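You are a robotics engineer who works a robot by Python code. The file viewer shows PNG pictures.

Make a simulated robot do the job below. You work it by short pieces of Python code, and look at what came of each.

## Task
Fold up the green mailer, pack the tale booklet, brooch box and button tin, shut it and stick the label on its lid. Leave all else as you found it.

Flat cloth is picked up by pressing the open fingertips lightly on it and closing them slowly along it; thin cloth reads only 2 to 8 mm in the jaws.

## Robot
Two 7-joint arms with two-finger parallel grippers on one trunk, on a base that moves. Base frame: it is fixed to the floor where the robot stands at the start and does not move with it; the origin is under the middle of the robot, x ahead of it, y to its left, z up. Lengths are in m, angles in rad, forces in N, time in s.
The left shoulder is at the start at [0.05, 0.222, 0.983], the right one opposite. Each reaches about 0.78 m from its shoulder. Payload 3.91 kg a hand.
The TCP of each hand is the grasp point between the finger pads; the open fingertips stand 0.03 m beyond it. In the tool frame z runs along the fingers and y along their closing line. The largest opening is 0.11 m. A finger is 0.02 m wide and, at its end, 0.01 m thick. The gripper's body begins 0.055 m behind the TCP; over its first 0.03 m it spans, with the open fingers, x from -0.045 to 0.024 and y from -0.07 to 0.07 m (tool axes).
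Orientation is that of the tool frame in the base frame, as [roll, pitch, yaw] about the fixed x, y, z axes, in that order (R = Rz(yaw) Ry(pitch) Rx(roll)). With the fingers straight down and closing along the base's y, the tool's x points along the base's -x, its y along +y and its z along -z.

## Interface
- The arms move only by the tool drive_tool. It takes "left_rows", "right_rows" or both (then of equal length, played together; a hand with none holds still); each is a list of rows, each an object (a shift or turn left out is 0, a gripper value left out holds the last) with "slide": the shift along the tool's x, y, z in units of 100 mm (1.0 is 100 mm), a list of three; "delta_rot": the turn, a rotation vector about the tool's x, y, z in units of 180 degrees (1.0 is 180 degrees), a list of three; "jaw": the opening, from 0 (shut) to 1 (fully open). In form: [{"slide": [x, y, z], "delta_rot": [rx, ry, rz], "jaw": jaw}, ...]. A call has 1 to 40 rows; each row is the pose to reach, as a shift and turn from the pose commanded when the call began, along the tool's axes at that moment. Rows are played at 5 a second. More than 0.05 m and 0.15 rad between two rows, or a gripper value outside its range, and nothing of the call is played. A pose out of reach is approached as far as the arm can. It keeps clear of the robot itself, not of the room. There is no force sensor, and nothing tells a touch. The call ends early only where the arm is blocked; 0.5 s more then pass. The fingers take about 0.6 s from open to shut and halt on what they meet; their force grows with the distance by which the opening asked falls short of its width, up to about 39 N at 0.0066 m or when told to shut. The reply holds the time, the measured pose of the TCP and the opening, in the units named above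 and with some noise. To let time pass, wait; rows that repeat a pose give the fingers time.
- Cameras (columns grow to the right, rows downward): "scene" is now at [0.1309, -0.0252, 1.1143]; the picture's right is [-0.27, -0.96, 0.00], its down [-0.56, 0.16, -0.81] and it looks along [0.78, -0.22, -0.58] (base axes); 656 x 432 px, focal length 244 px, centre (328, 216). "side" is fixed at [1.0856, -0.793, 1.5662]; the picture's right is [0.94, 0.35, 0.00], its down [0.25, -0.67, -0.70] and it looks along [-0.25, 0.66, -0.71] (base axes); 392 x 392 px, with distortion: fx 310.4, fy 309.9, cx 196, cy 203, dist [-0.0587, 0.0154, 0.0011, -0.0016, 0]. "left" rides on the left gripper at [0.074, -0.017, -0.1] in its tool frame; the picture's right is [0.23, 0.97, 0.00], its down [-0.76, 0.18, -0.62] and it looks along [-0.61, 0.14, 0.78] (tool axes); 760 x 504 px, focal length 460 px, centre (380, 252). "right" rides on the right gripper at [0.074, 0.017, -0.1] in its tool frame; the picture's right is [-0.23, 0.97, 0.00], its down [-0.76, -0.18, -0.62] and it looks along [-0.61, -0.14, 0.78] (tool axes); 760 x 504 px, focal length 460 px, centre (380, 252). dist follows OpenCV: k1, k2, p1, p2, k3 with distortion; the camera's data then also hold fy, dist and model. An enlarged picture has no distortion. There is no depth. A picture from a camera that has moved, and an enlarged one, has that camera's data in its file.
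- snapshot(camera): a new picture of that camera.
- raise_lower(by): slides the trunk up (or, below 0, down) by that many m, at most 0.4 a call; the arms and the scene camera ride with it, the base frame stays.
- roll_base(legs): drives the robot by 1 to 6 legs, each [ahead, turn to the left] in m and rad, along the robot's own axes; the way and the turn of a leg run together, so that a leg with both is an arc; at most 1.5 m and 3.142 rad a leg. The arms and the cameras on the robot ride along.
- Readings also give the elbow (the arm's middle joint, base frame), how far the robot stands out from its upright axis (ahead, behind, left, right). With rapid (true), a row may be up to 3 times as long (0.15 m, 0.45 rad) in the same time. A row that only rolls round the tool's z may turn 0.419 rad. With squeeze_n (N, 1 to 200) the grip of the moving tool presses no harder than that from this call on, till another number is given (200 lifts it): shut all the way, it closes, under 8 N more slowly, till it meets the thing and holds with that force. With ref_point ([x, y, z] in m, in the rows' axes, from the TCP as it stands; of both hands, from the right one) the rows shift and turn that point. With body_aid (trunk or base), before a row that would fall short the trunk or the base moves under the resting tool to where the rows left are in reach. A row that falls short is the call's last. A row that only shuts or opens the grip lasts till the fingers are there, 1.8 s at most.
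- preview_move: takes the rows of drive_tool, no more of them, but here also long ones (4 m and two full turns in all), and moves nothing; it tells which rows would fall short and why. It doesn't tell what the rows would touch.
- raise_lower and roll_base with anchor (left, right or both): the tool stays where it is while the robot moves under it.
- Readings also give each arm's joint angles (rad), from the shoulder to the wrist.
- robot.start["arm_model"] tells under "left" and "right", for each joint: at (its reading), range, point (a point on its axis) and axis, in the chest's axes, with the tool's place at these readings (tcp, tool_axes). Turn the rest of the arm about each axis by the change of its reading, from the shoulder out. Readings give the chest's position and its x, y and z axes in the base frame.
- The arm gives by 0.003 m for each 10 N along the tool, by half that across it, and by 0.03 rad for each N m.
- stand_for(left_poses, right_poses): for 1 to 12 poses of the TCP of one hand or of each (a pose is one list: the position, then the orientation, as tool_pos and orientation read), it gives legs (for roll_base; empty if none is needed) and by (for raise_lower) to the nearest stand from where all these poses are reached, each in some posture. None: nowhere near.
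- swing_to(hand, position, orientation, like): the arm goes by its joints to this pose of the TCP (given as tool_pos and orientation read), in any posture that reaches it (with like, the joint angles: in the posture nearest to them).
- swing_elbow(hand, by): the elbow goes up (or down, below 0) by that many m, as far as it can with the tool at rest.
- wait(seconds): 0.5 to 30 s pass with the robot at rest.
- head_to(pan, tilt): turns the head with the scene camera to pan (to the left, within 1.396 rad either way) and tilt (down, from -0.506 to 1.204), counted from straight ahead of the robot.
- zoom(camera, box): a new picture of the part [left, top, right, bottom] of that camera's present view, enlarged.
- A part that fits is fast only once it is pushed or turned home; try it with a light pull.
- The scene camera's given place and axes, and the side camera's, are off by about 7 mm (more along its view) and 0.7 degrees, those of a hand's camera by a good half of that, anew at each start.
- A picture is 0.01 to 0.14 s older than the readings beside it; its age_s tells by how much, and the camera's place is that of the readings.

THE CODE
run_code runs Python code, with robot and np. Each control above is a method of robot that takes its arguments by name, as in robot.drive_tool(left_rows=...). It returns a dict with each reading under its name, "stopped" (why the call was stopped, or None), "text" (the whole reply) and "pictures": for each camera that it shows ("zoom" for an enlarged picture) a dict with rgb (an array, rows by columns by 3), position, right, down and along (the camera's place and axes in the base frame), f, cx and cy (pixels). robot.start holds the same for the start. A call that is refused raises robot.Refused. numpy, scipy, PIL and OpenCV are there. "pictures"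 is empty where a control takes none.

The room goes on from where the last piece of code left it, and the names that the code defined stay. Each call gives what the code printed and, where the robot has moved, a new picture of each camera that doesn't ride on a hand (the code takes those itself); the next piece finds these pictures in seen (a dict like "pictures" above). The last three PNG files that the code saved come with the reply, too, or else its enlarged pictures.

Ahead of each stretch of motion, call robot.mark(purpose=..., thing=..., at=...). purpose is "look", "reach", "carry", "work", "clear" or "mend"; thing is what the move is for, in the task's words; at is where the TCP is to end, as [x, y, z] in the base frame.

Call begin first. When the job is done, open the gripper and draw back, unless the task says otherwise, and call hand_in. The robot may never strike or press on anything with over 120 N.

Request:
begin()

```text
The code runs in /workdir/runs/start0.
clock: 0.0
left_tool_pos: [0.5024, 0.1597, 0.9228]
left_orientation: [3.141, -0.001, -3.138]
left_grip_width: 0.1098
left_joint angles: [1.667, 0.532, -1.281, 1.396, 1.597, -1.918, 0.883]
left_elbow: [0.3152, 0.3563, 1.0152]
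right_tool_pos: [0.3945, -0.2484, 0.9665]
right_orientation: [-3.141, -0.001, -3.14]
right_grip_width: 0.1102
right_joint angles: [1.784, 0.942, -1.244, 1.841, -1.295, 2.011, -2.159]
right_elbow: [0.2324, -0.4532, 1.0264]
trunk travel left (down, up): [-0.225, 0.257]
robot x, y, heading: [-0.0001, 0.0014, 0.004]
stands out: [0.55, 0.293, 0.427, 0.521]
chest position: [-0.0003, 0.0007, 0.9836]
chest axes: [[1.0, 0.0, 0.0], [0.0, 1.0, 0.0], [0.0, 0.0, 1.0]]
head pan, tilt: [-0.271, 0.625]
at 0 s; pictures: scene, side
```

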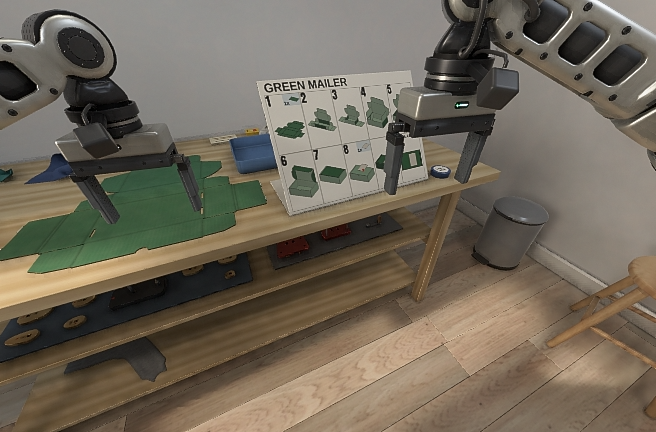

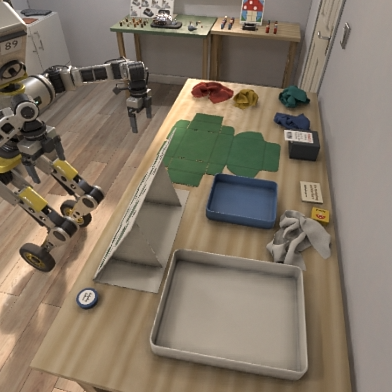

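```python
from PIL import Image
def sv(p,name):
    Image.fromarray(p['rgb']).save(name)
print(robot.start.keys())
r=robot.zoom(camera='scene',box=[250,65,430,220])
print(r['text'])
r=robot.zoom(camera='side',box=[160,100,340,230])
r=robot.zoom(camera='scene',box=[0,130,280,290])
```

```text
dict_keys(['stopped', 'text', 'clock', 'left_tool_pos', 'left_orientation', 'left_grip_width', 'left_joint angles', 'left_elbow', 'right_tool_pos', 'right_orientation', 'right_grip_width', 'right_joint angles', 'right_elbow', 'trunk travel left (down, up)', 'robot x, y, heading', 'stands out', 'chest position', 'chest axes', 'head pan, tilt', 'pictures', 'arm_model'])
2.79 times; it has an f, cx and cy of its own
at 0 s; pictures: 002_zoom.png, 003_zoom.png, 004_zoom.png
```

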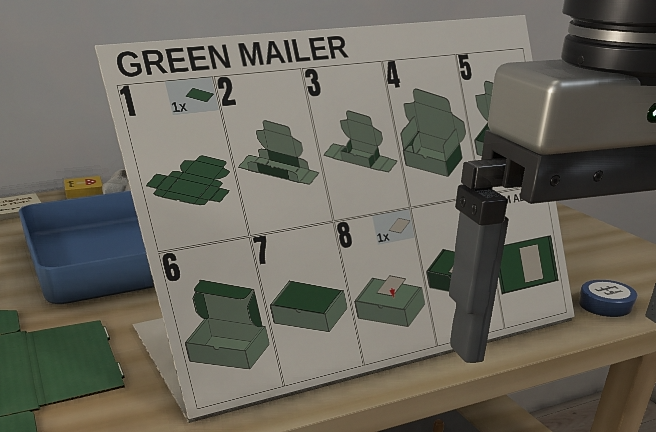

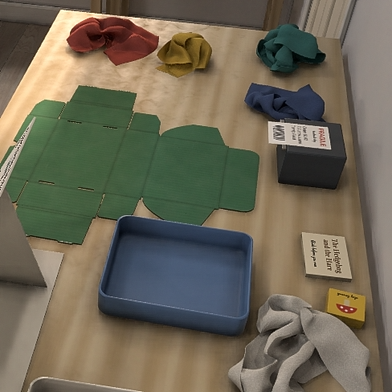

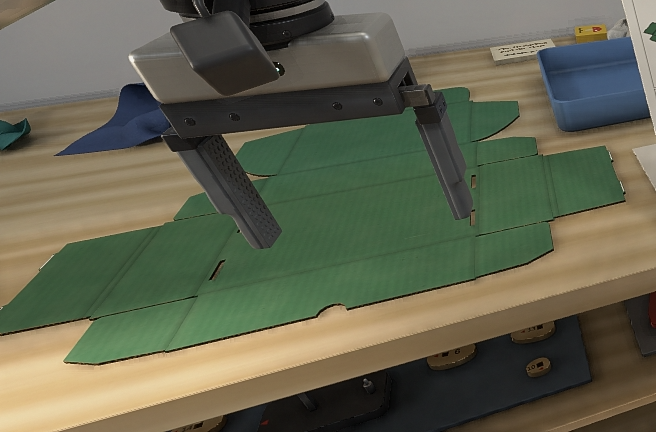

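```python
r=robot.zoom(camera='scene',box=[268,85,340,150])
r=robot.zoom(camera='scene',box=[330,80,402,145])
r=robot.zoom(camera='scene',box=[278,145,360,205])
```

```text
at 0 s; pictures: 005_zoom.png, 006_zoom.png, 007_zoom.png
```

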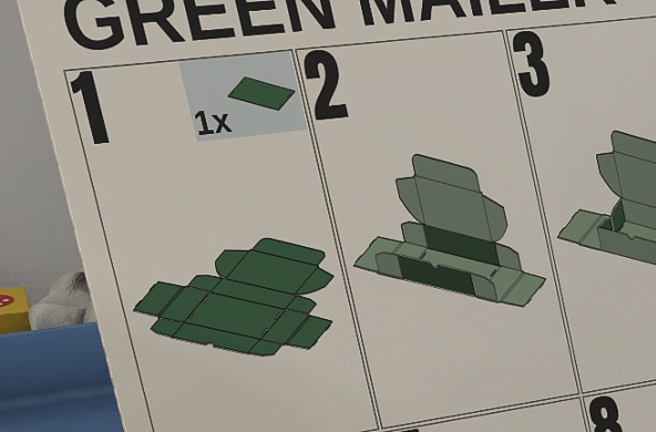

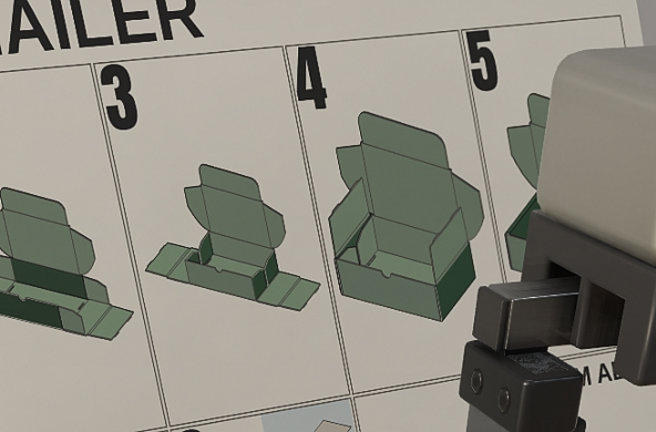

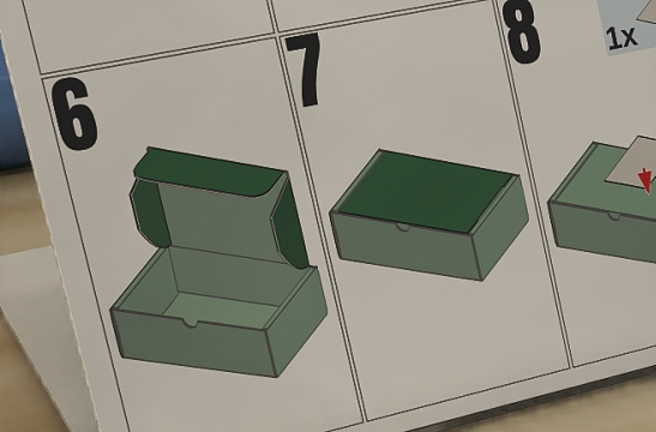

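```python
r=robot.zoom(camera='scene',box=[340,130,460,200])
r=robot.zoom(camera='side',box=[270,110,340,180])
r=robot.zoom(camera='side',box=[280,170,345,235])
```

```text
at 0 s; pictures: 008_zoom.png, 009_zoom.png, 010_zoom.png
```

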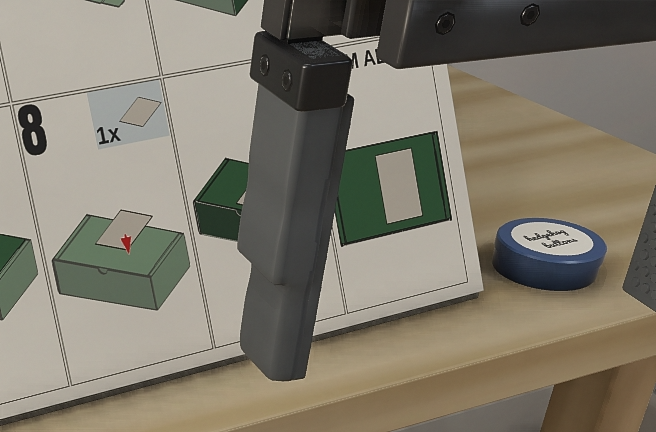

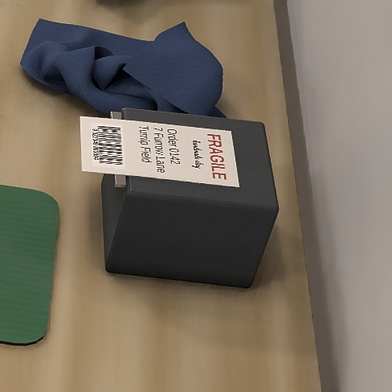

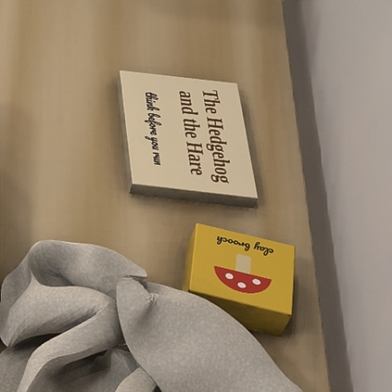

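```python
import cv2, json
from scipy.spatial.transform import Rotation as Rot
np.set_printoptions(precision=4,suppress=True,linewidth=160)
print(json.dumps(robot.start['arm_model'],default=lambda o:o.tolist()))
for k,p in robot.start['pictures'].items():
    print(k,{a:b for a,b in p.items() if a!='rgb'})
L0=robot.snapshot(camera='left')['pictures']['left']
R0=robot.snapshot(camera='right')['pictures']['right']
print({a:b for a,b in L0.items() if a!='rgb'})
sv(L0,'L0.png');sv(R0,'R0.png')
```

```text
{"left": {"at": [1.66696, 0.53233, -1.28125, 1.39696, 1.5968, -1.91847, 0.88279], "range": [[-1.15192, 2.96706], [-0.40143, 2.56563], [-2.56563, 2.56563], [0.03491, 2.51327], [-2.86234, 2.86234], [-2.00713, 2.00713], [-3.00197, 3.00197]], "point": [[0.05, 0.1578, 0.0], [0.05, 0.2222, 0.0], [0.1266, 0.2676, 0.0074], [0.3144, 0.3568, 0.0312], [0.3848, 0.3028, 0.0631], [0.5019, 0.1607, 0.1297], [0.5019, 0.1607, 0.0747]], "axis": [[0.0, -1.0, 0.0], [-0.096, 0.0, 0.9954], [-0.8576, -0.5076, -0.0828], [0.2363, -0.2461, -0.94], [-0.5981, 0.7255, -0.3403], [-0.7716, -0.6361, 0.0002], [0.0004, -0.0002, 1.0]], "slides": [false, false, false, false, false, false, false], "tcp": [0.5019, 0.1607, -0.0603], "tool_axes": [[-1.0, -0.0013, 0.0004], [-0.0013, 1.0, 0.0002], [-0.0004, 0.0002, -1.0]]}, "right": {"at": [1.78338, 0.94178, -1.2439, 1.8408, -1.29503, 2.00992, -2.15967], "range": [[-1.15192, 2.96706], [-0.40143, 2.56563], [-2.56563, 2.56563], [0.03491, 2.51327], [-2.86234, 2.86234], [-2.00713, 2.00713], [-3.00197, 3.00197]], "point": [[0.05, -0.1578, 0.0], [0.05, -0.2222, 0.0], [0.1013, -0.2944, 0.0111], [0.2348, -0.4517, 0.0464], [0.2958, -0.395, 0.0906], [0.3943, -0.2476, 0.1738], [0.3943, -0.2476, 0.1188]], "axis": [[0.0, -1.0, 0.0], [0.211, 0.0, -0.9775], [0.5751, -0.8086, 0.1241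], [-0.4536, -0.189, 0.8709], [0.5027, 0.7527, 0.4251], [-0.8316, 0.5554, -0.0001], [0.0, -0.0001, -1.0]], "slides": [false, false, false, false, false, false, false], "tcp": [0.3943, -0.2476, -0.0162], "tool_axes": [[-1.0, 0.0, 0.0], [0.0, 1.0, -0.0001], [0.0, -0.0001, -1.0]]}}
scene {'position': array([ 0.1309, -0.0252,  1.1143]), 'right': array([-0.2671, -0.9637,  0.    ]), 'down': array([-0.5638,  0.1563, -0.811 ]), 'along': array([ 0.7816, -0.2166, -0.585 ]), 'f': 243.9, 'cx': 328.0, 'cy': 216.0, 'age_s': 0.031}
right {'position': array([ 0.3205, -0.2297,  1.0656]), 'right': array([ 0.228 ,  0.9736, -0.    ]), 'down': array([ 0.7611, -0.1781,  0.6237]), 'along': array([ 0.6073, -0.1422, -0.7816]), 'f': 459.7, 'cx': 380.0, 'cy': 252.0, 'age_s': 0.018}
left {'position': array([0.4283, 0.1446, 1.0224]), 'right': array([-0.2276,  0.9737,  0.0021]), 'down': array([0.7619, 0.1768, 0.623 ]), 'along': array([ 0.6063,  0.1434, -0.7822]), 'f': 459.7, 'cx': 380.0, 'cy': 252.0, 'age_s': 0.027}
side {'position': array([ 1.0856, -0.793 ,  1.5662]), 'right': array([0.9365, 0.3506, 0.    ]), 'down': array([ 0.25  , -0.6678, -0.7011]), 'along': array([-0.2458,  0.6566, -0.713 ]), 'f': 310.4, 'cx': 196.0, 'cy': 203.0, 'fy': 309.9, 'dist': array([-0.0587,  0.0154,  0.0011, -0.0016,  0.    ]), 'model': 'radial', 'age_s': 0.036}
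{'position': array([0.4283, 0.1446, 1.0224]), 'right': array([-0.2276,  0.9737,  0.0021]), 'down': array([0.7619, 0.1768, 0.623 ]), 'along': array([ 0.6063,  0.1434, -0.7822]), 'f': 459.7, 'cx': 380.0, 'cy': 252.0, 'age_s': 0.027}
at 0 s; pictures: L0.png, R0.png
```

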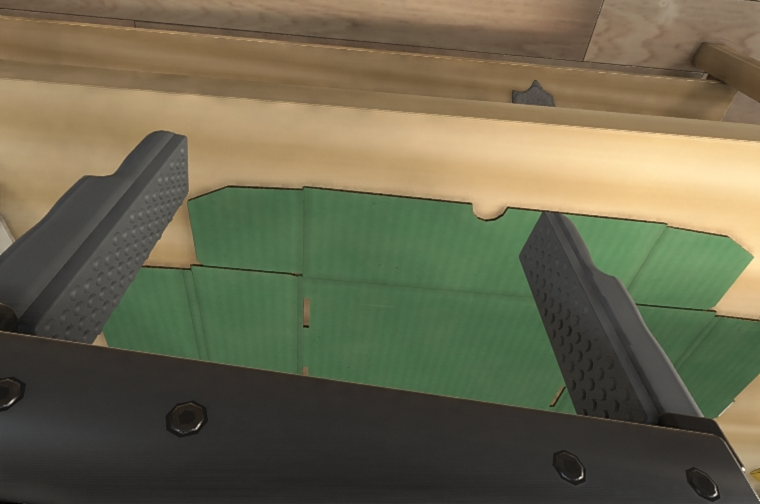

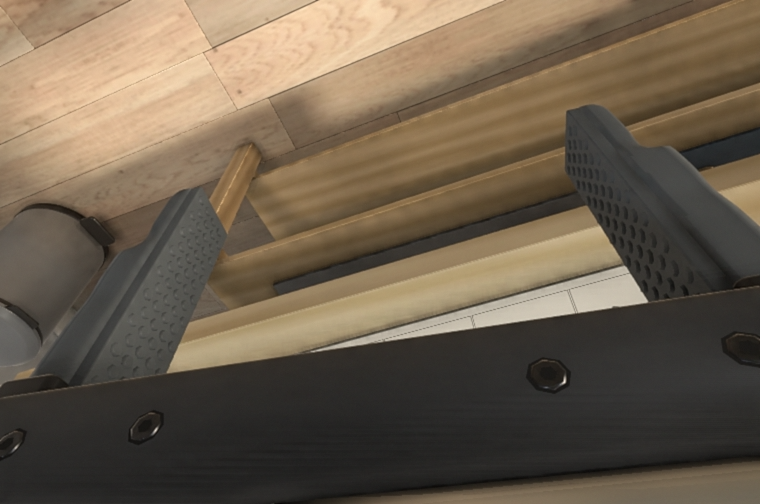

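```python
def ray(p,u,v):
    if 'dist' in p and p.get('dist') is not None and np.any(np.array(p['dist'])!=0):
        K=np.array([[p['f'],0,p['cx']],[0,p.get('fy',p['f']),p['cy']],[0,0,1.]])
        x,y=cv2.undistortPoints(np.array([[[u,v]]],float),K,np.array(p['dist'],float))[0,0]
    else:
        x=(u-p['cx'])/p['f'];y=(v-p['cy'])/p.get('fy',p['f'])
    d=np.array(p['along'])+x*np.array(p['right'])+y*np.array(p['down'])
    return np.array(p['position']),d/np.linalg.norm(d)
def onz(p,u,v,z):
    o,d=ray(p,u,v);return o+d*(z-o[2])/d[2]
def tri(*obs):
    A=np.zeros((3,3));b=np.zeros(3);rs=[]
    for p,u,v in obs:
        o,d=ray(p,u,v);M=np.eye(3)-np.outer(d,d);A+=M;b+=M@o;rs.append((o,M))
    X=np.linalg.solve(A,b)
    return X,[round(float(np.linalg.norm(M@(X-o))),4) for o,M in rs]
def proj(p,X):
    X=np.atleast_2d(X)-np.array(p['position'])
    z=X@np.array(p['along']);x=X@np.array(p['right'])/z;y=X@np.array(p['down'])/z
    if 'dist' in p and p.get('dist') is not None:
        k1,k2,p1,p2,k3=p['dist'];r2=x*x+y*y;g=1+k1*r2+k2*r2*r2+k3*r2**3
        x,y=x*g+2*p1*x*y+p2*(r2+2*x*x),y*g+p1*(r2+2*y*y)+2*p2*x*y
    return np.stack([p['f']*x+p['cx'],p.get('fy',p['f'])*y+p['cy']],1)
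def zm(cam,box):
    return robot.zoom(camera=cam,box=box)['pictures']['zoom']
def up(p,name,s=2,box=None,grid=True):
    im=p['rgb']
    x0,y0=0,0
    if box: x0,y0,x1,y1=box; im=im[y0:y1,x0:x1]
    im=cv2.resize(im,None,fx=s,fy=s,interpolation=cv2.INTER_CUBIC)
    Image.fromarray(im).save(name)
Zs1=zm('side',[160,105,230,175]);Zs2=zm('side',[215,120,285,190]);Zs3=zm('side',[155,135,225,205])
for z in (Zs1,Zs2,Zs3): print({a:b for a,b in z.items() if a!='rgb'})
up(Zs1,'a.png');up(Zs2,'b.png');up(Zs3,'c.png')
```

```text
{'position': array([ 1.0856, -0.793 ,  1.5662]), 'right': array([0.9365, 0.3506, 0.    ]), 'down': array([ 0.25  , -0.6678, -0.7011]), 'along': array([-0.2458,  0.6566, -0.713 ]), 'f': 1716.0, 'cx': 201.0, 'cy': 547.0, 'age_s': 0.036}
{'position': array([ 1.0856, -0.793 ,  1.5662]), 'right': array([0.9365, 0.3506, 0.    ]), 'down': array([ 0.25  , -0.6678, -0.7011]), 'along': array([-0.2458,  0.6566, -0.713 ]), 'f': 1714.0, 'cx': -105.0, 'cy': 463.8, 'age_s': 0.036}
{'position': array([ 1.0856, -0.793 ,  1.5662]), 'right': array([0.9365, 0.3506, 0.    ]), 'down': array([ 0.25  , -0.6678, -0.7011]), 'along': array([-0.2458,  0.6566, -0.713 ]), 'f': 1726.8, 'cx': 229.2, 'cy': 380.7, 'age_s': 0.036}
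at 0 s; pictures: a.png, b.png, c.png
```

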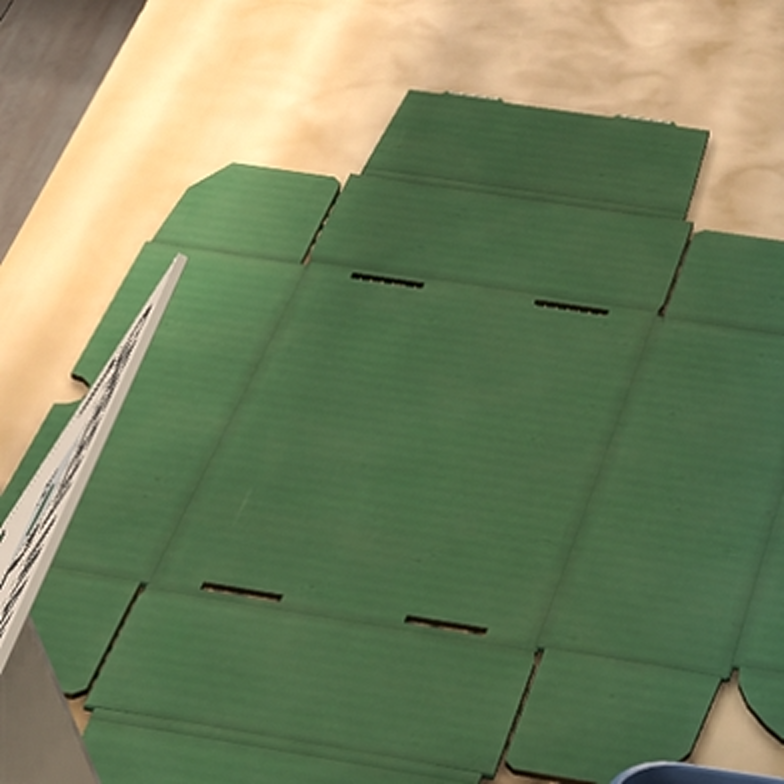

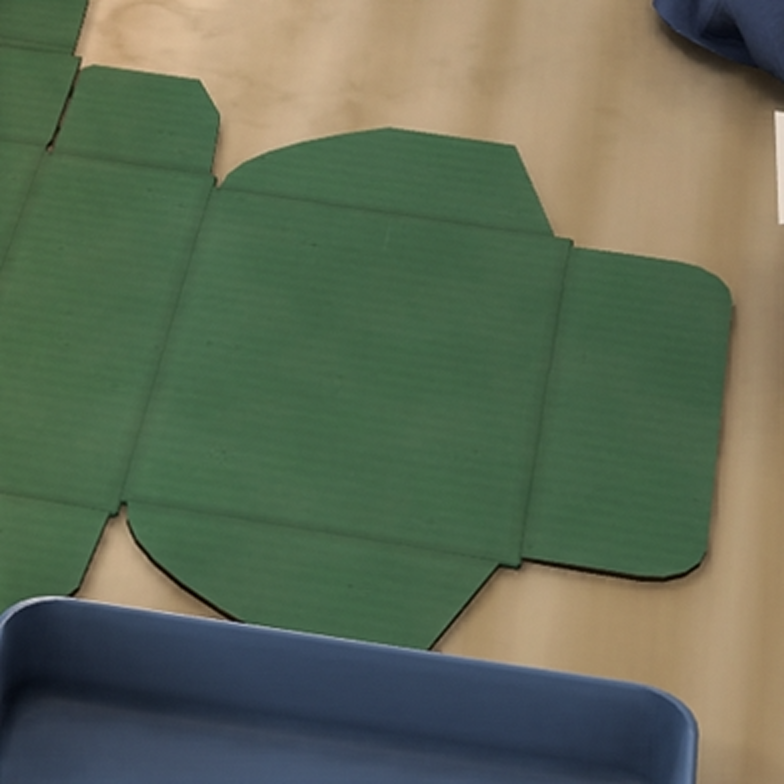

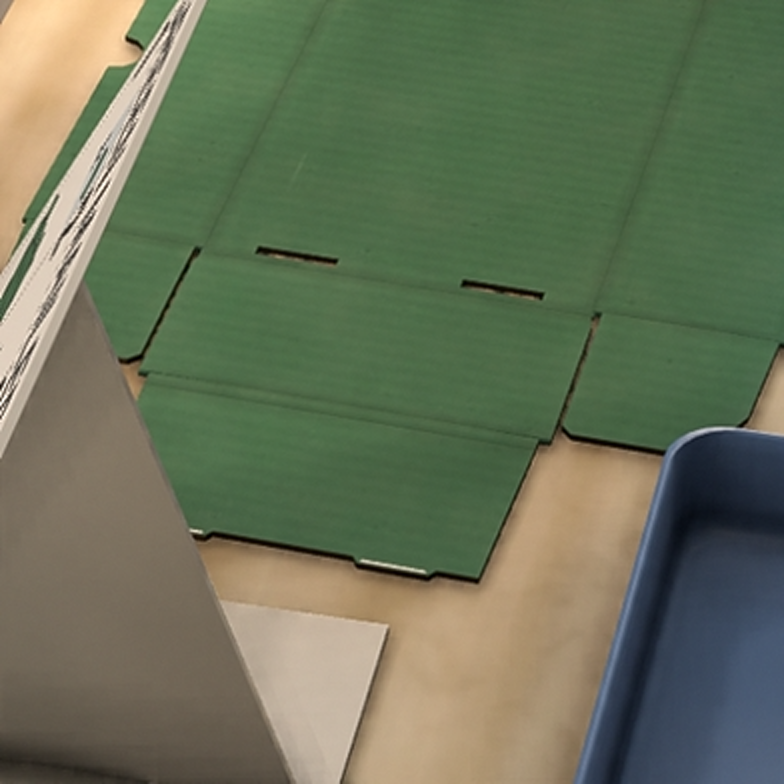

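```python
Zc1=zm('scene',[0,190,130,280]);Zc2=zm('scene',[150,150,280,240])
up(Zc1,'a.png');up(Zc2,'b.png');up(L0,'c.png',2)
print(tri((L0,302,275),(Zs1,144/2,585/2)))
print(tri((L0,667,224),(Zs1,148/2,242/2)))
print(tri((L0,304,187),(Zs3,22/2,221/2)))
print(tri((L0,306,327),(Zs1,282/2,597/2)))
```

```text
(array([0.6364, 0.1389, 0.7907]), [0.0026, 0.0026])
(array([0.5446, 0.3506, 0.7934]), [0.0009, 0.0009])
(array([0.5685, 0.1314, 0.7908]), [0.0028, 0.0028])
(array([0.687 , 0.1487, 0.7911]), [0.0017, 0.0017])
at 0 s; pictures: a.png, b.png, c.png
```

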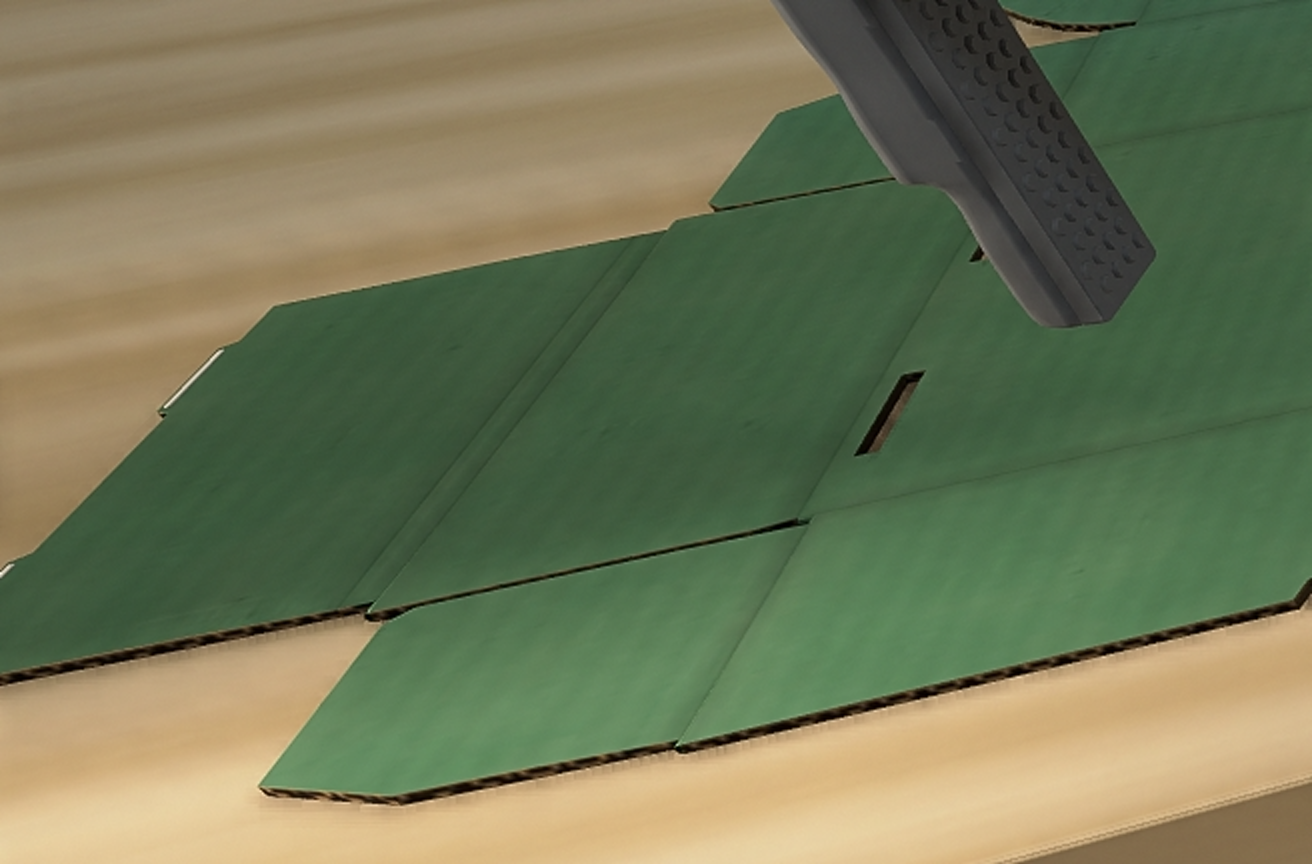

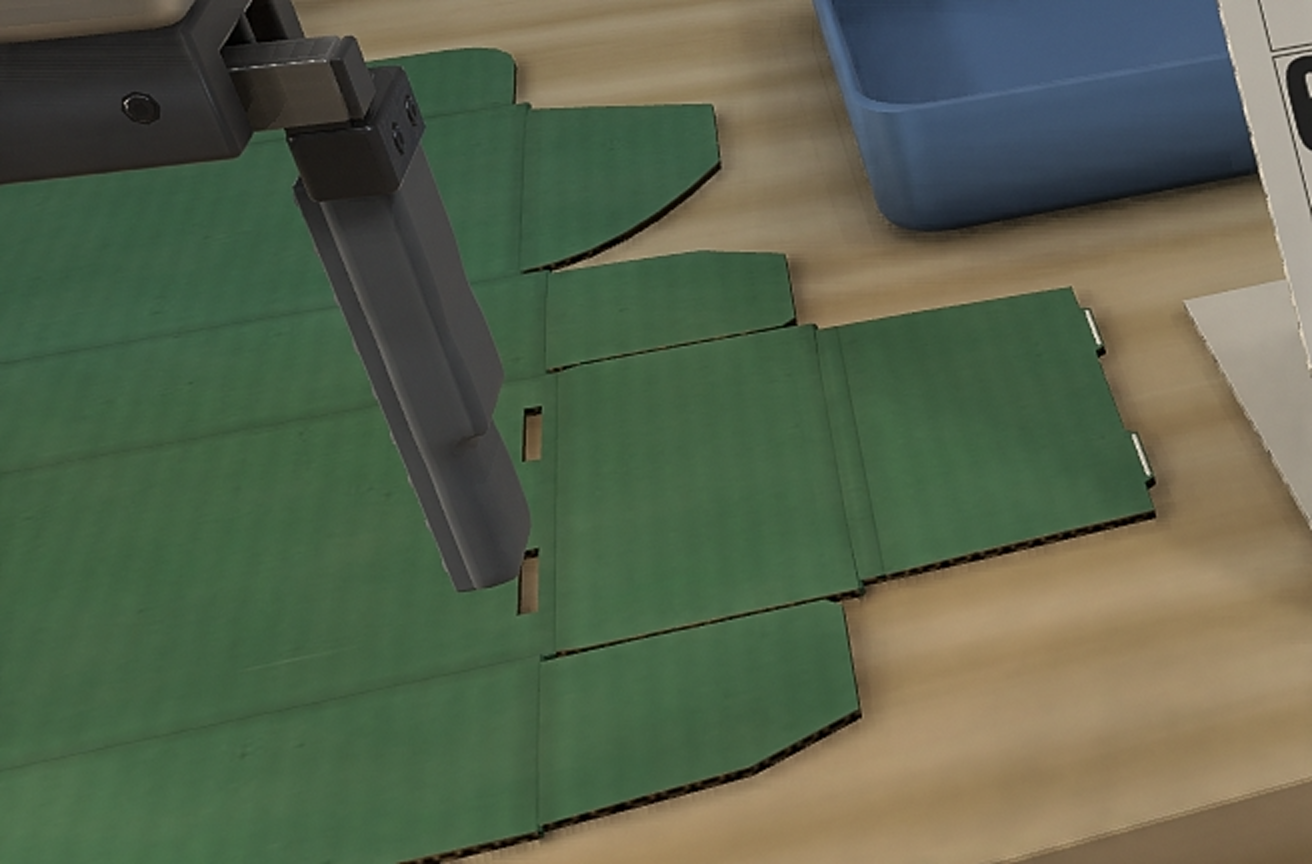

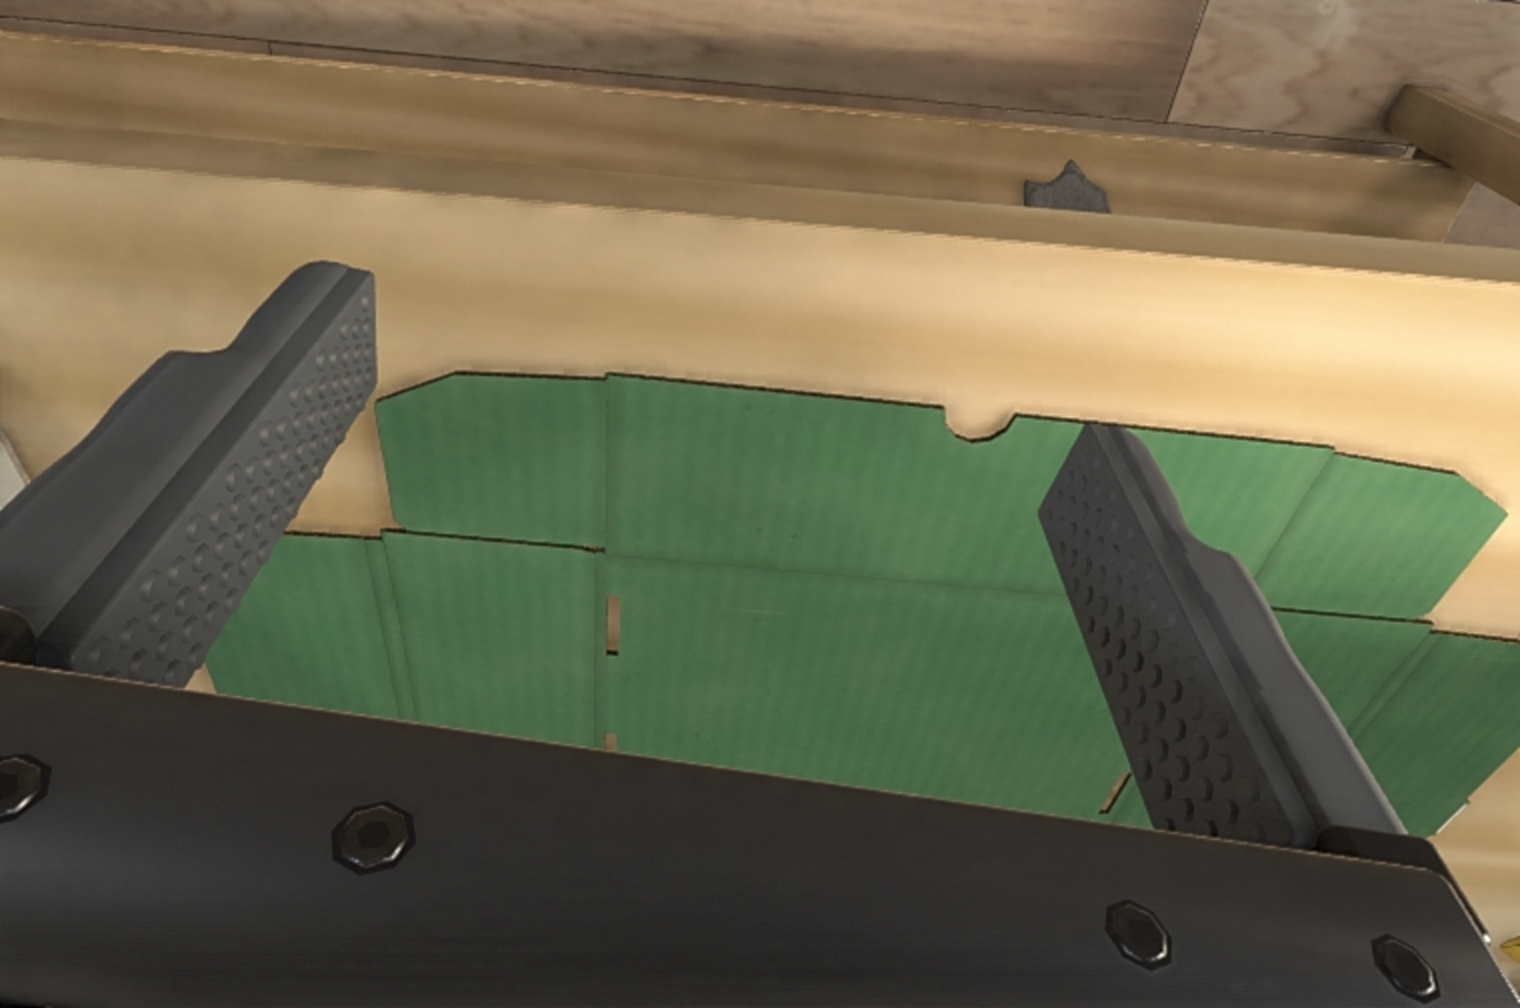

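```python
obs={
# name: list of (pic,u,v) in 2x coordinates
'FR_base':[(L0,606,552),(Zs1,144,585),(Zs3,199,250),(Zc2,541,658)],
'FL_base':[(Zs1,304,263),(Zc1,808,523)],
'BR_base':[(Zs1,540,650),(Zs3,597,314),(Zc2,548,372)],
'BL_base':[(Zs1,661,316),(Zs2,50,149)],
'FR_top':[(L0,608,375),(Zs3,22,220),(Zc2,540,829)],
'FL_top':[(L0,1334,448),(Zs1,148,242),(Zc1,679,744)],
'FRear_tipmid':[(L0,376,403),(Zc2,860,712)],
'FRear_ch':[(L0,457,374),(Zc2,752,768)],
'FLear_tipmid':[(L0,1507,514),(Zc1,260,788),(Zs1,233,164)],
'FLear_ch':[(L0,1457,473),(Zc1,402,795),(Zs1,189,187)],
'SR_F_top':[(L0,382,531),(Zs3,140,373),(Zc2,862,590)],
'SR_B_top':[(Zs3,551,440),(Zc2,815,325)],
'SL_F_top':[(L0,1432,622),(Zs1,351,174),(Zc1,367,613)],
'SL_B_top':[(Zs1,693,223),(Zc1,676,220),(Zs2,80,57)],
'IR_F_end':[(Zc2,1154,511)],
'IR_B_end':[(Zc2,1072,288),(Zs3,479,578)],
'IL_F_end':[(Zs1,410,90)],
'IL_B_end':[(Zs1,710,130),(Zc1,274,307)],
'BR_top':[(Zc2,549,270),(Zs2,111,513),(Zs1,723,679)],
'lidR_h':[(Zc2,521,272),(Zs2,124,502)],
'lidL_h':[(Zs2,218,187)],
'lidR_f':[(Zc2,528,103),(Zs2,520,566)],
'lidL_f':[(Zs2,572,240)],
'dustR_a':[(Zc2,712,104)],
'dustR_b':[(Zc2,719,164)],
'dustL_a':[(Zs2,514,145)],
'dustL_b':[(Zs2,390,127)],
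'dustL_root':[(Zs2,554,236)],
'tuck_endL':[(Zs2,733,305)],
'tuck_endR':[(Zs2,706,550)],
'tuck_sideL':[(Zs2,695,264)],
'tuck_sideR':[(Zs2,665,577)],
'slotRF_a':[(Zs1,203,583),(L0,620,597)],
'slotRF_b':[(Zs1,282,594),(L0,619,655)],
'slotRB_a':[(Zs1,407,616)],
'slotRB_b':[(Zs1,487,628)],
'BRear_a':[(Zc2,786,254)],'BRear_b':[(Zc2,796,321)],'BRear_c':[(Zc2,705,251)],
}
for k,l in obs.items():
    print(k,[onz(p,u/2,v/2,0.791)[:2].round(4).tolist() for p,u,v in l], tri(*[(p,u/2,v/2) for p,u,v in l]) if len({tuple(p['position']) for p,u,v in l})>1 else '')
```

```text
FR_base [[0.6394, 0.1414], [0.6359, 0.1353], [0.6362, 0.1349], [0.6281, 0.1267]] (array([0.6366, 0.1356, 0.7895]), [0.0066, 0.0014, 0.0011, 0.0074])
FL_base [[0.6103, 0.3604], [0.5984, 0.3387]] (array([0.6113, 0.3523, 0.7882]), [0.0069, 0.0069])
BR_base [[0.786, 0.1501], [0.7858, 0.1504], [0.7722, 0.1428]] (array([0.7852, 0.1493, 0.7886]), [0.0025, 0.0026, 0.0051])
BL_base [[0.7613, 0.3745], [0.7615, 0.3757]] 
FR_top [[0.5711, 0.1333], [0.5672, 0.1286], [0.5626, 0.1188]] (array([0.5694, 0.1275, 0.7893]), [0.0063, 0.003, 0.0072])
FL_top [[0.5464, 0.3539], [0.5431, 0.3526], [0.5346, 0.3309]] (array([0.5448, 0.3466, 0.7901]), [0.006, 0.004, 0.0099])
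FRear_tipmid [[0.5962, 0.0678], [0.5868, 0.0546]] (array([0.6115, 0.0601, 0.7719]), [0.0016, 0.0016])
FRear_ch [[0.5807, 0.0908], [0.5722, 0.0769]] (array([0.5956, 0.0843, 0.7716]), [0.0025, 0.0025])
FLear_tipmid [[0.5568, 0.4247], [0.5422, 0.3974], [0.5525, 0.4228]] (array([0.5544, 0.416 , 0.7901]), [0.0062, 0.0106, 0.0044])
FLear_ch [[0.5461, 0.3974], [0.5334, 0.3718], [0.5421, 0.3988]] (array([0.5446, 0.3896, 0.7906]), [0.0056, 0.0109, 0.0054])
SR_F_top [[0.6468, 0.0684], [0.6452, 0.0619], [0.6371, 0.0555]] (array([0.6464, 0.0626, 0.788 ]), [0.0057, 0.0027, 0.0063])
SR_B_top [[0.7936, 0.0784], [0.7811, 0.0721]] (array([0.7927, 0.0762, 0.7882]), [0.0037, 0.0037])
SL_F_top [[0.6059, 0.4345], [0.6032, 0.433], [0.5909, 0.408]] (array([0.6043, 0.4271, 0.7895]), [0.0058, 0.0044, 0.0102])
SL_B_top [[0.7526, 0.4469], [0.7332, 0.4244], [0.7522, 0.4472]] (array([0.7526, 0.4432, 0.7882]), [0.0043, 0.0088, 0.0045])
IR_F_end [[0.6541, -0.0152]] 
IR_B_end [[0.7848, -0.0005], [0.7948, 0.0033]] (array([0.7938, 0.0018, 0.7887]), [0.0028, 0.0028])
IL_F_end [[0.6021, 0.5086]] 
IL_B_end [[0.7371, 0.5223], [0.7165, 0.4935]] (array([0.7376, 0.5159, 0.786 ]), [0.0076, 0.0076])
BR_top [[0.8388, 0.1506], [0.8532, 0.1574], [0.8531, 0.1573]] (array([0.8525, 0.1568, 0.7885]), [0.0046, 0.0023, 0.0023])
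lidR_h [[0.8396, 0.1586], [0.8558, 0.1651]] (array([0.8547, 0.1646, 0.787 ]), [0.0035, 0.0035])
lidL_h [[0.8331, 0.373]] 
lidR_f [[0.9752, 0.174], [0.9974, 0.1795]] (array([0.9965, 0.181 , 0.7856]), [0.0034, 0.0034])
lidL_f [[0.9741, 0.386]] 
dustR_a [[0.9573, 0.1129]] 
dustR_b [[0.905, 0.1069]] 
dustL_a [[0.9383, 0.4451]] 
dustL_b [[0.8876, 0.4404]] 
dustL_root [[0.9669, 0.3863]] 
tuck_endL [[1.0411, 0.3643]] 
tuck_endR [[1.0574, 0.2115]] 
tuck_sideL [[1.0225, 0.3866]] 
tuck_sideR [[1.0465, 0.1914]] 
slotRF_a [[0.6559, 0.1441], [0.6592, 0.1488]] (array([0.6566, 0.1471, 0.7911]), [0.0024, 0.0024])
slotRF_b [[0.6859, 0.1482], [0.689, 0.1525]] (array([0.6864, 0.1509, 0.7911]), [0.0022, 0.0022])
slotRB_a [[0.7338, 0.152]] 
slotRB_b [[0.7637, 0.1556]] 
BRear_a [[0.8309, 0.0825]] 
BRear_b [[0.7851, 0.0775]] 
BRear_c [[0.8396, 0.1064]]
at 0 s; pictures: none, as the robot has not moved
```

```python
def topdown(p,z,x0,x1,y0,y1,s=1000,grid=0.1):
    xs=np.arange(x1,x0,-1/s);ys=np.arange(y1,y0,-1/s)
    X,Y=np.meshgrid(xs,ys,indexing='ij')
    P=np.stack([X.ravel(),Y.ravel(),np.full(X.size,z)],1)
    uv=proj(p,P).reshape(X.shape+(2,)).astype(np.float32)
    im=cv2.remap(p['rgb'],uv[...,0],uv[...,1],cv2.INTER_CUBIC).copy()
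    if grid:
        for x in np.arange(np.ceil(x0/grid)*grid,x1,grid):
            r=int((x1-x)*s);cv2.line(im,(0,r),(im.shape[1],r),(255,255,0),1);cv2.putText(im,'%.2f'%x,(2,r-2),0,0.45,(255,0,0),1)
        for y in np.arange(np.ceil(y0/grid)*grid,y1,grid):
            c=int((y1-y)*s);cv2.line(im,(c,0),(c,im.shape[0]),(255,255,0),1);cv2.putText(im,'%.2f'%y,(c+2,12),0,0.45,(255,0,0),1)
    return im
S0=robot.start['pictures']['side'];C0=robot.start['pictures']['scene']
Image.fromarray(topdown(S0,0.788,0.35,1.35,-0.8,1.1,s=750)).save('a.png')
z=zm('side',[0,90,200,290]);up(z,'b.png')
z=zm('side',[60,260,130,330]);up(z,'c.png');Ztin=z
```

```text
at 0 s; pictures: a.png, b.png, c.png
```

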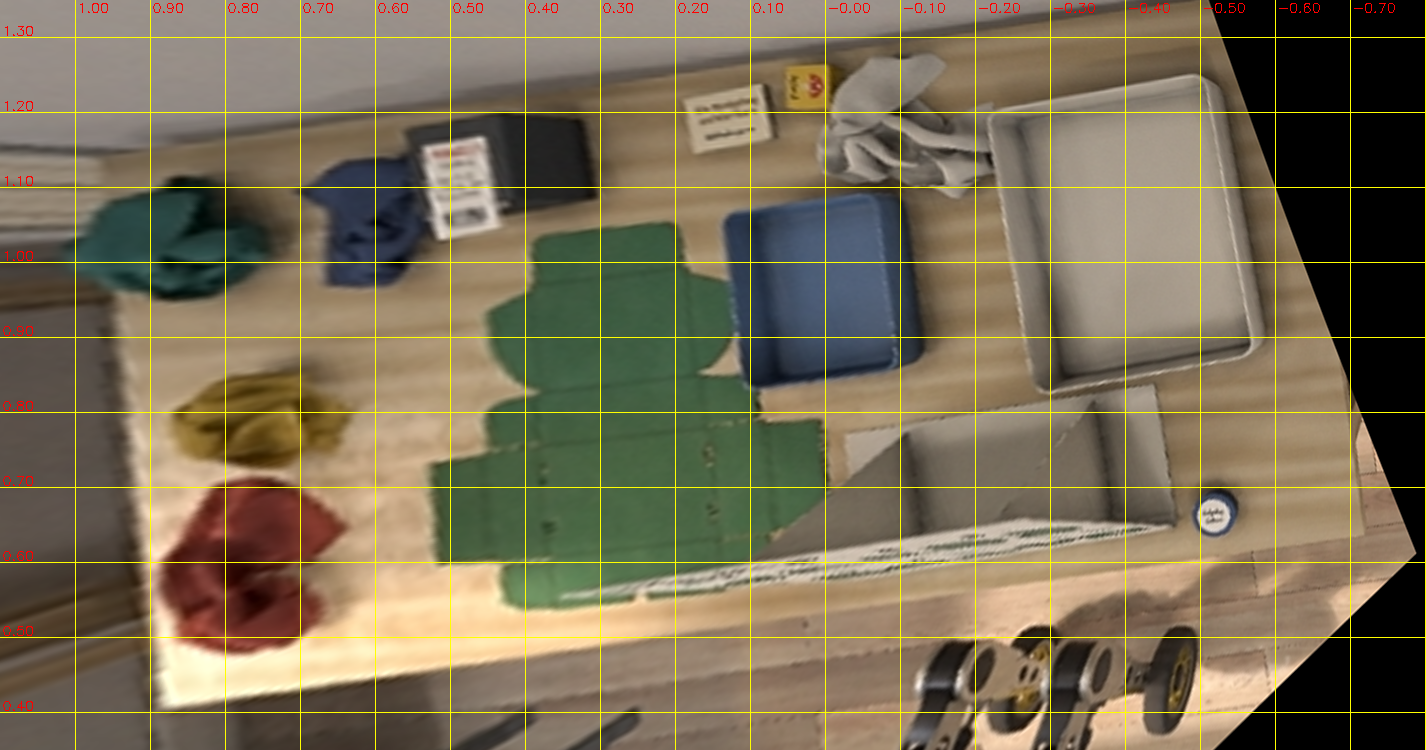

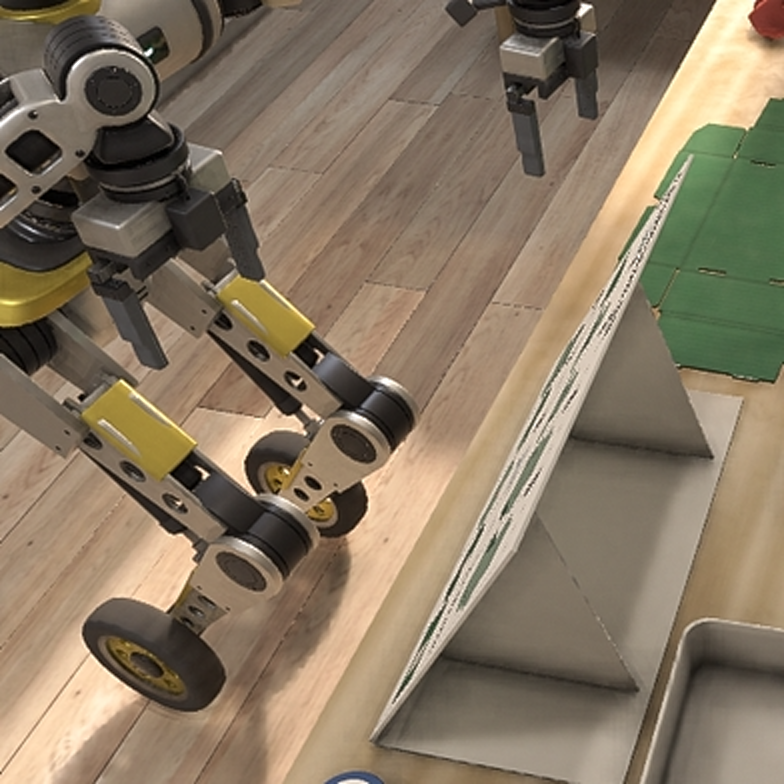

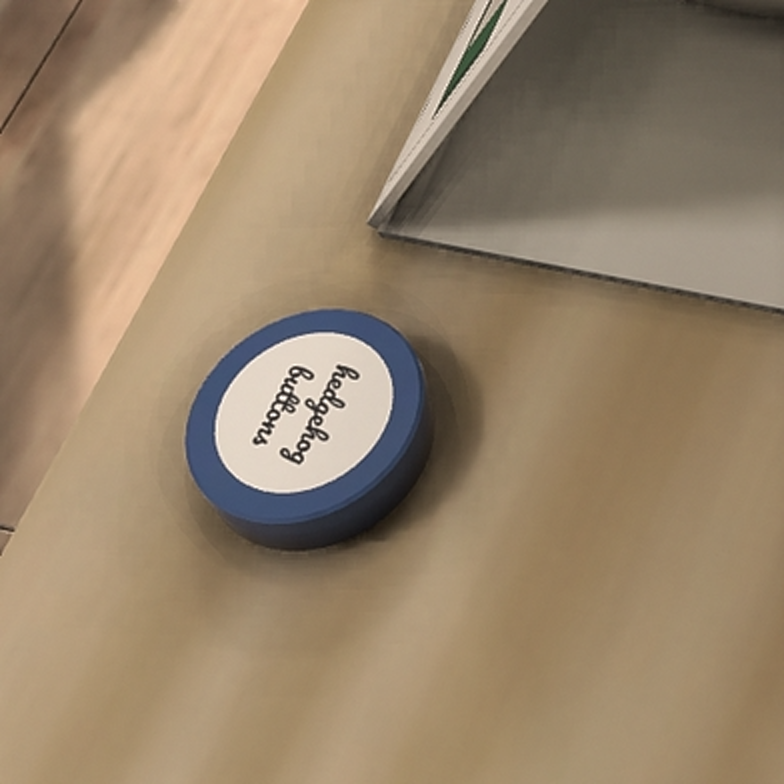

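```python
Zk=zm('side',[0,90,200,290])
for z in (0.08,0.1,0.12):
    print('wheels',z,onz(Zk,150/2,660/2,z),onz(Zk,305/2,483/2,z))
for z in (0.3,0.35,0.4,0.45,0.5):
    print('knees',z,onz(Zk,267/2,540/2,z),onz(Zk,370/2,425/2,z))
Zt=zm('scene',[340,140,520,330]);up(Zt,'a.png')
Zt2=zm('scene',[0,240,300,432]);up(Zt2,'b.png')
def ori(R): return Rot.from_matrix(R).as_euler('xyz').tolist()
def Rz(a): return Rot.from_euler('z',a).as_matrix()
def Ry(a): return Rot.from_euler('y',a).as_matrix()
def Rx(a): return Rot.from_euler('x',a).as_matrix()
RD=np.diag([-1.,1,-1])
d2r=np.pi/180
for t in (0,30,45,60):
    R=Rz(0.14)@Ry(-t*d2r)@RD
    for kw in ('left_poses','right_poses'):
        try:
            r=robot.stand_for(**{kw:[[1.22,0.02,0.82]+ori(R)]});print(t,kw,r['text'])
        except Exception as e: print(t,kw,e)
```

```text
wheels 0.08 [-0.1317 -0.1707  0.08  ] [-0.133   0.2122  0.08  ]
wheels 0.1 [-0.1153 -0.1791  0.1   ] [-0.1166  0.1986  0.1   ]
wheels 0.12 [-0.099  -0.1874  0.12  ] [-0.1002  0.1851  0.12  ]
knees 0.3 [ 0.0633 -0.0456  0.3   ] [0.0673 0.199  0.3   ]
knees 0.35 [ 0.1036 -0.0751  0.35  ] [0.1075 0.1599 0.35  ]
knees 0.4 [ 0.144  -0.1046  0.4   ] [0.1477 0.1207 0.4   ]
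knees 0.45 [ 0.1844 -0.1341  0.45  ] [0.1879 0.0815 0.45  ]
knees 0.5 [ 0.2248 -0.1636  0.5   ] [0.2281 0.0423 0.5   ]
0 left_poses legs: None
by: None
0 right_poses legs: None
by: None
30 left_poses legs: [[0.0, -0.197], [0.3824, 0.0], [0.0, -0.85]]
by: -0.1
30 right_poses legs: [[0.0, -0.197], [0.3824, 0.0], [0.0, 1.768]]
by: -0.1
45 left_poses legs: [[0.0, -0.197], [0.3824, 0.0], [0.0, -0.85]]
by: -0.1
45 right_poses legs: [[0.0, -0.197], [0.3824, 0.0], [0.0, 1.768]]
by: -0.1
60 left_poses legs: [[0.0, -0.197], [0.3824, 0.0], [0.0, -0.85]]
by: -0.1
60 right_poses legs: [[0.0, -0.197], [0.3824, 0.0], [0.0, 1.244]]
by: -0.1
at 0 s; pictures: scene, side, a.png, b.png
```

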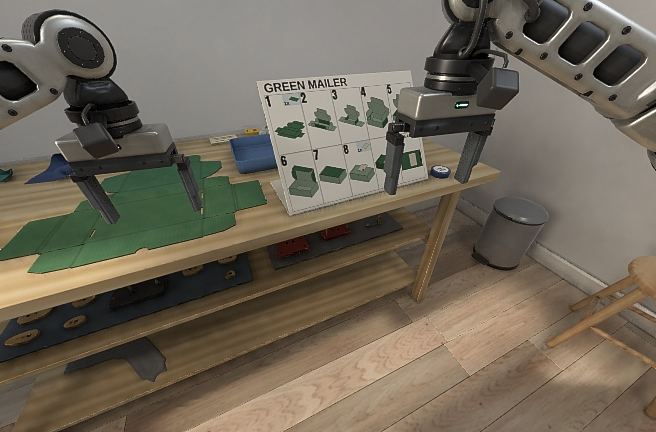

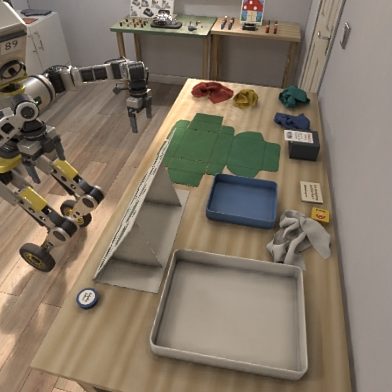

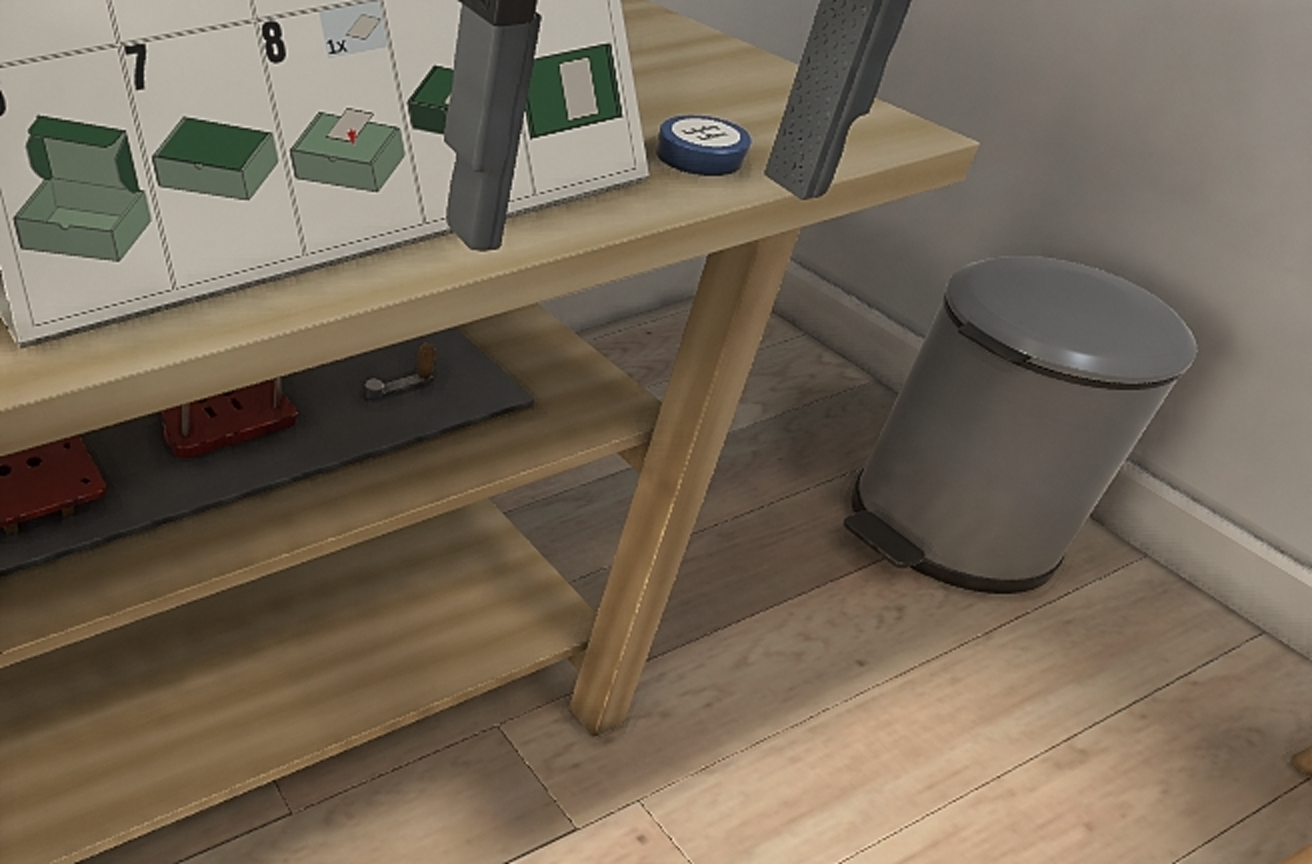

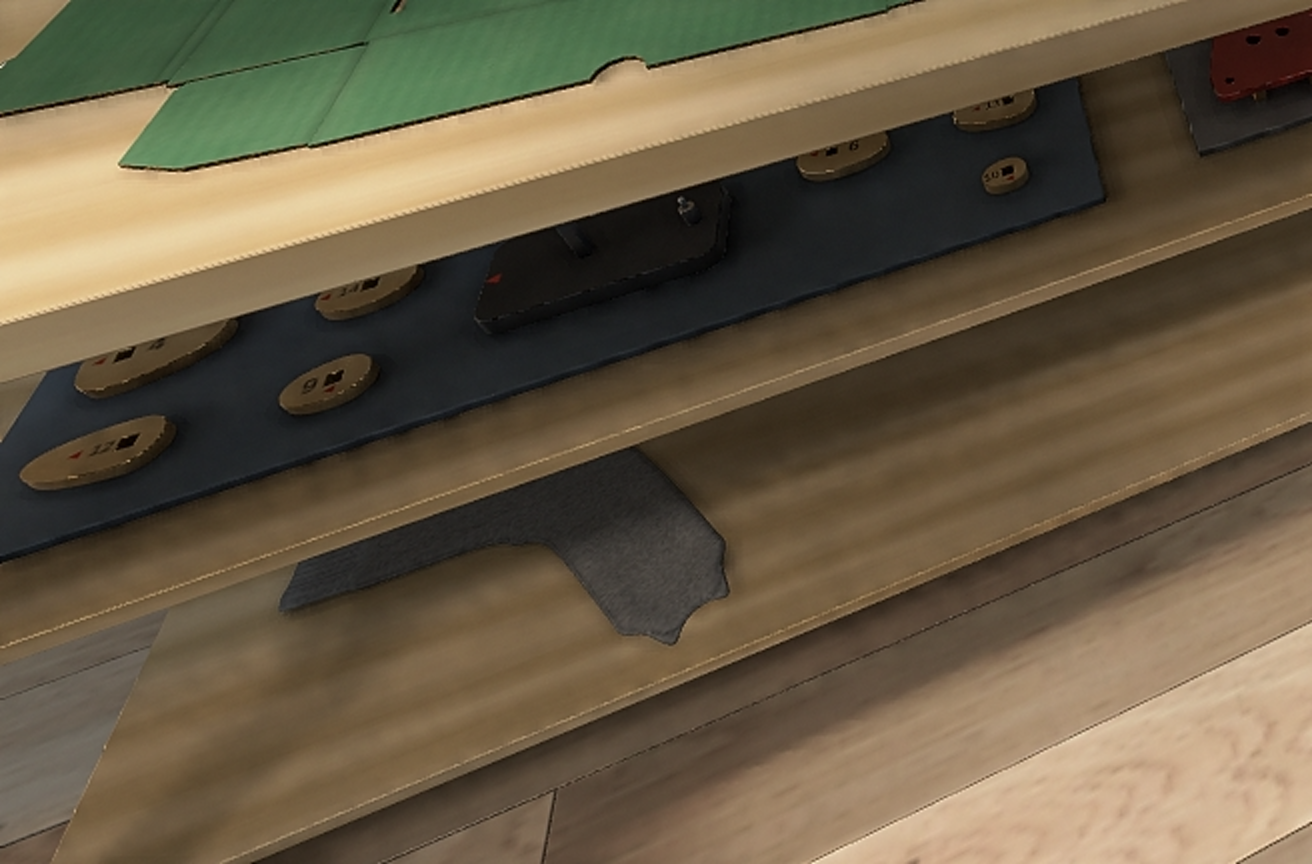

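```python
Zb=zm('scene',[245,60,440,225]);up(Zb,'a.png')
Zf=zm('left',[120,110,220,210]);up(Zf,'b.png',1)
Zd=zm('scene',[195,120,285,180]);up(Zd,'c.png')
```

```text
at 0 s; pictures: a.png, b.png, c.png
```

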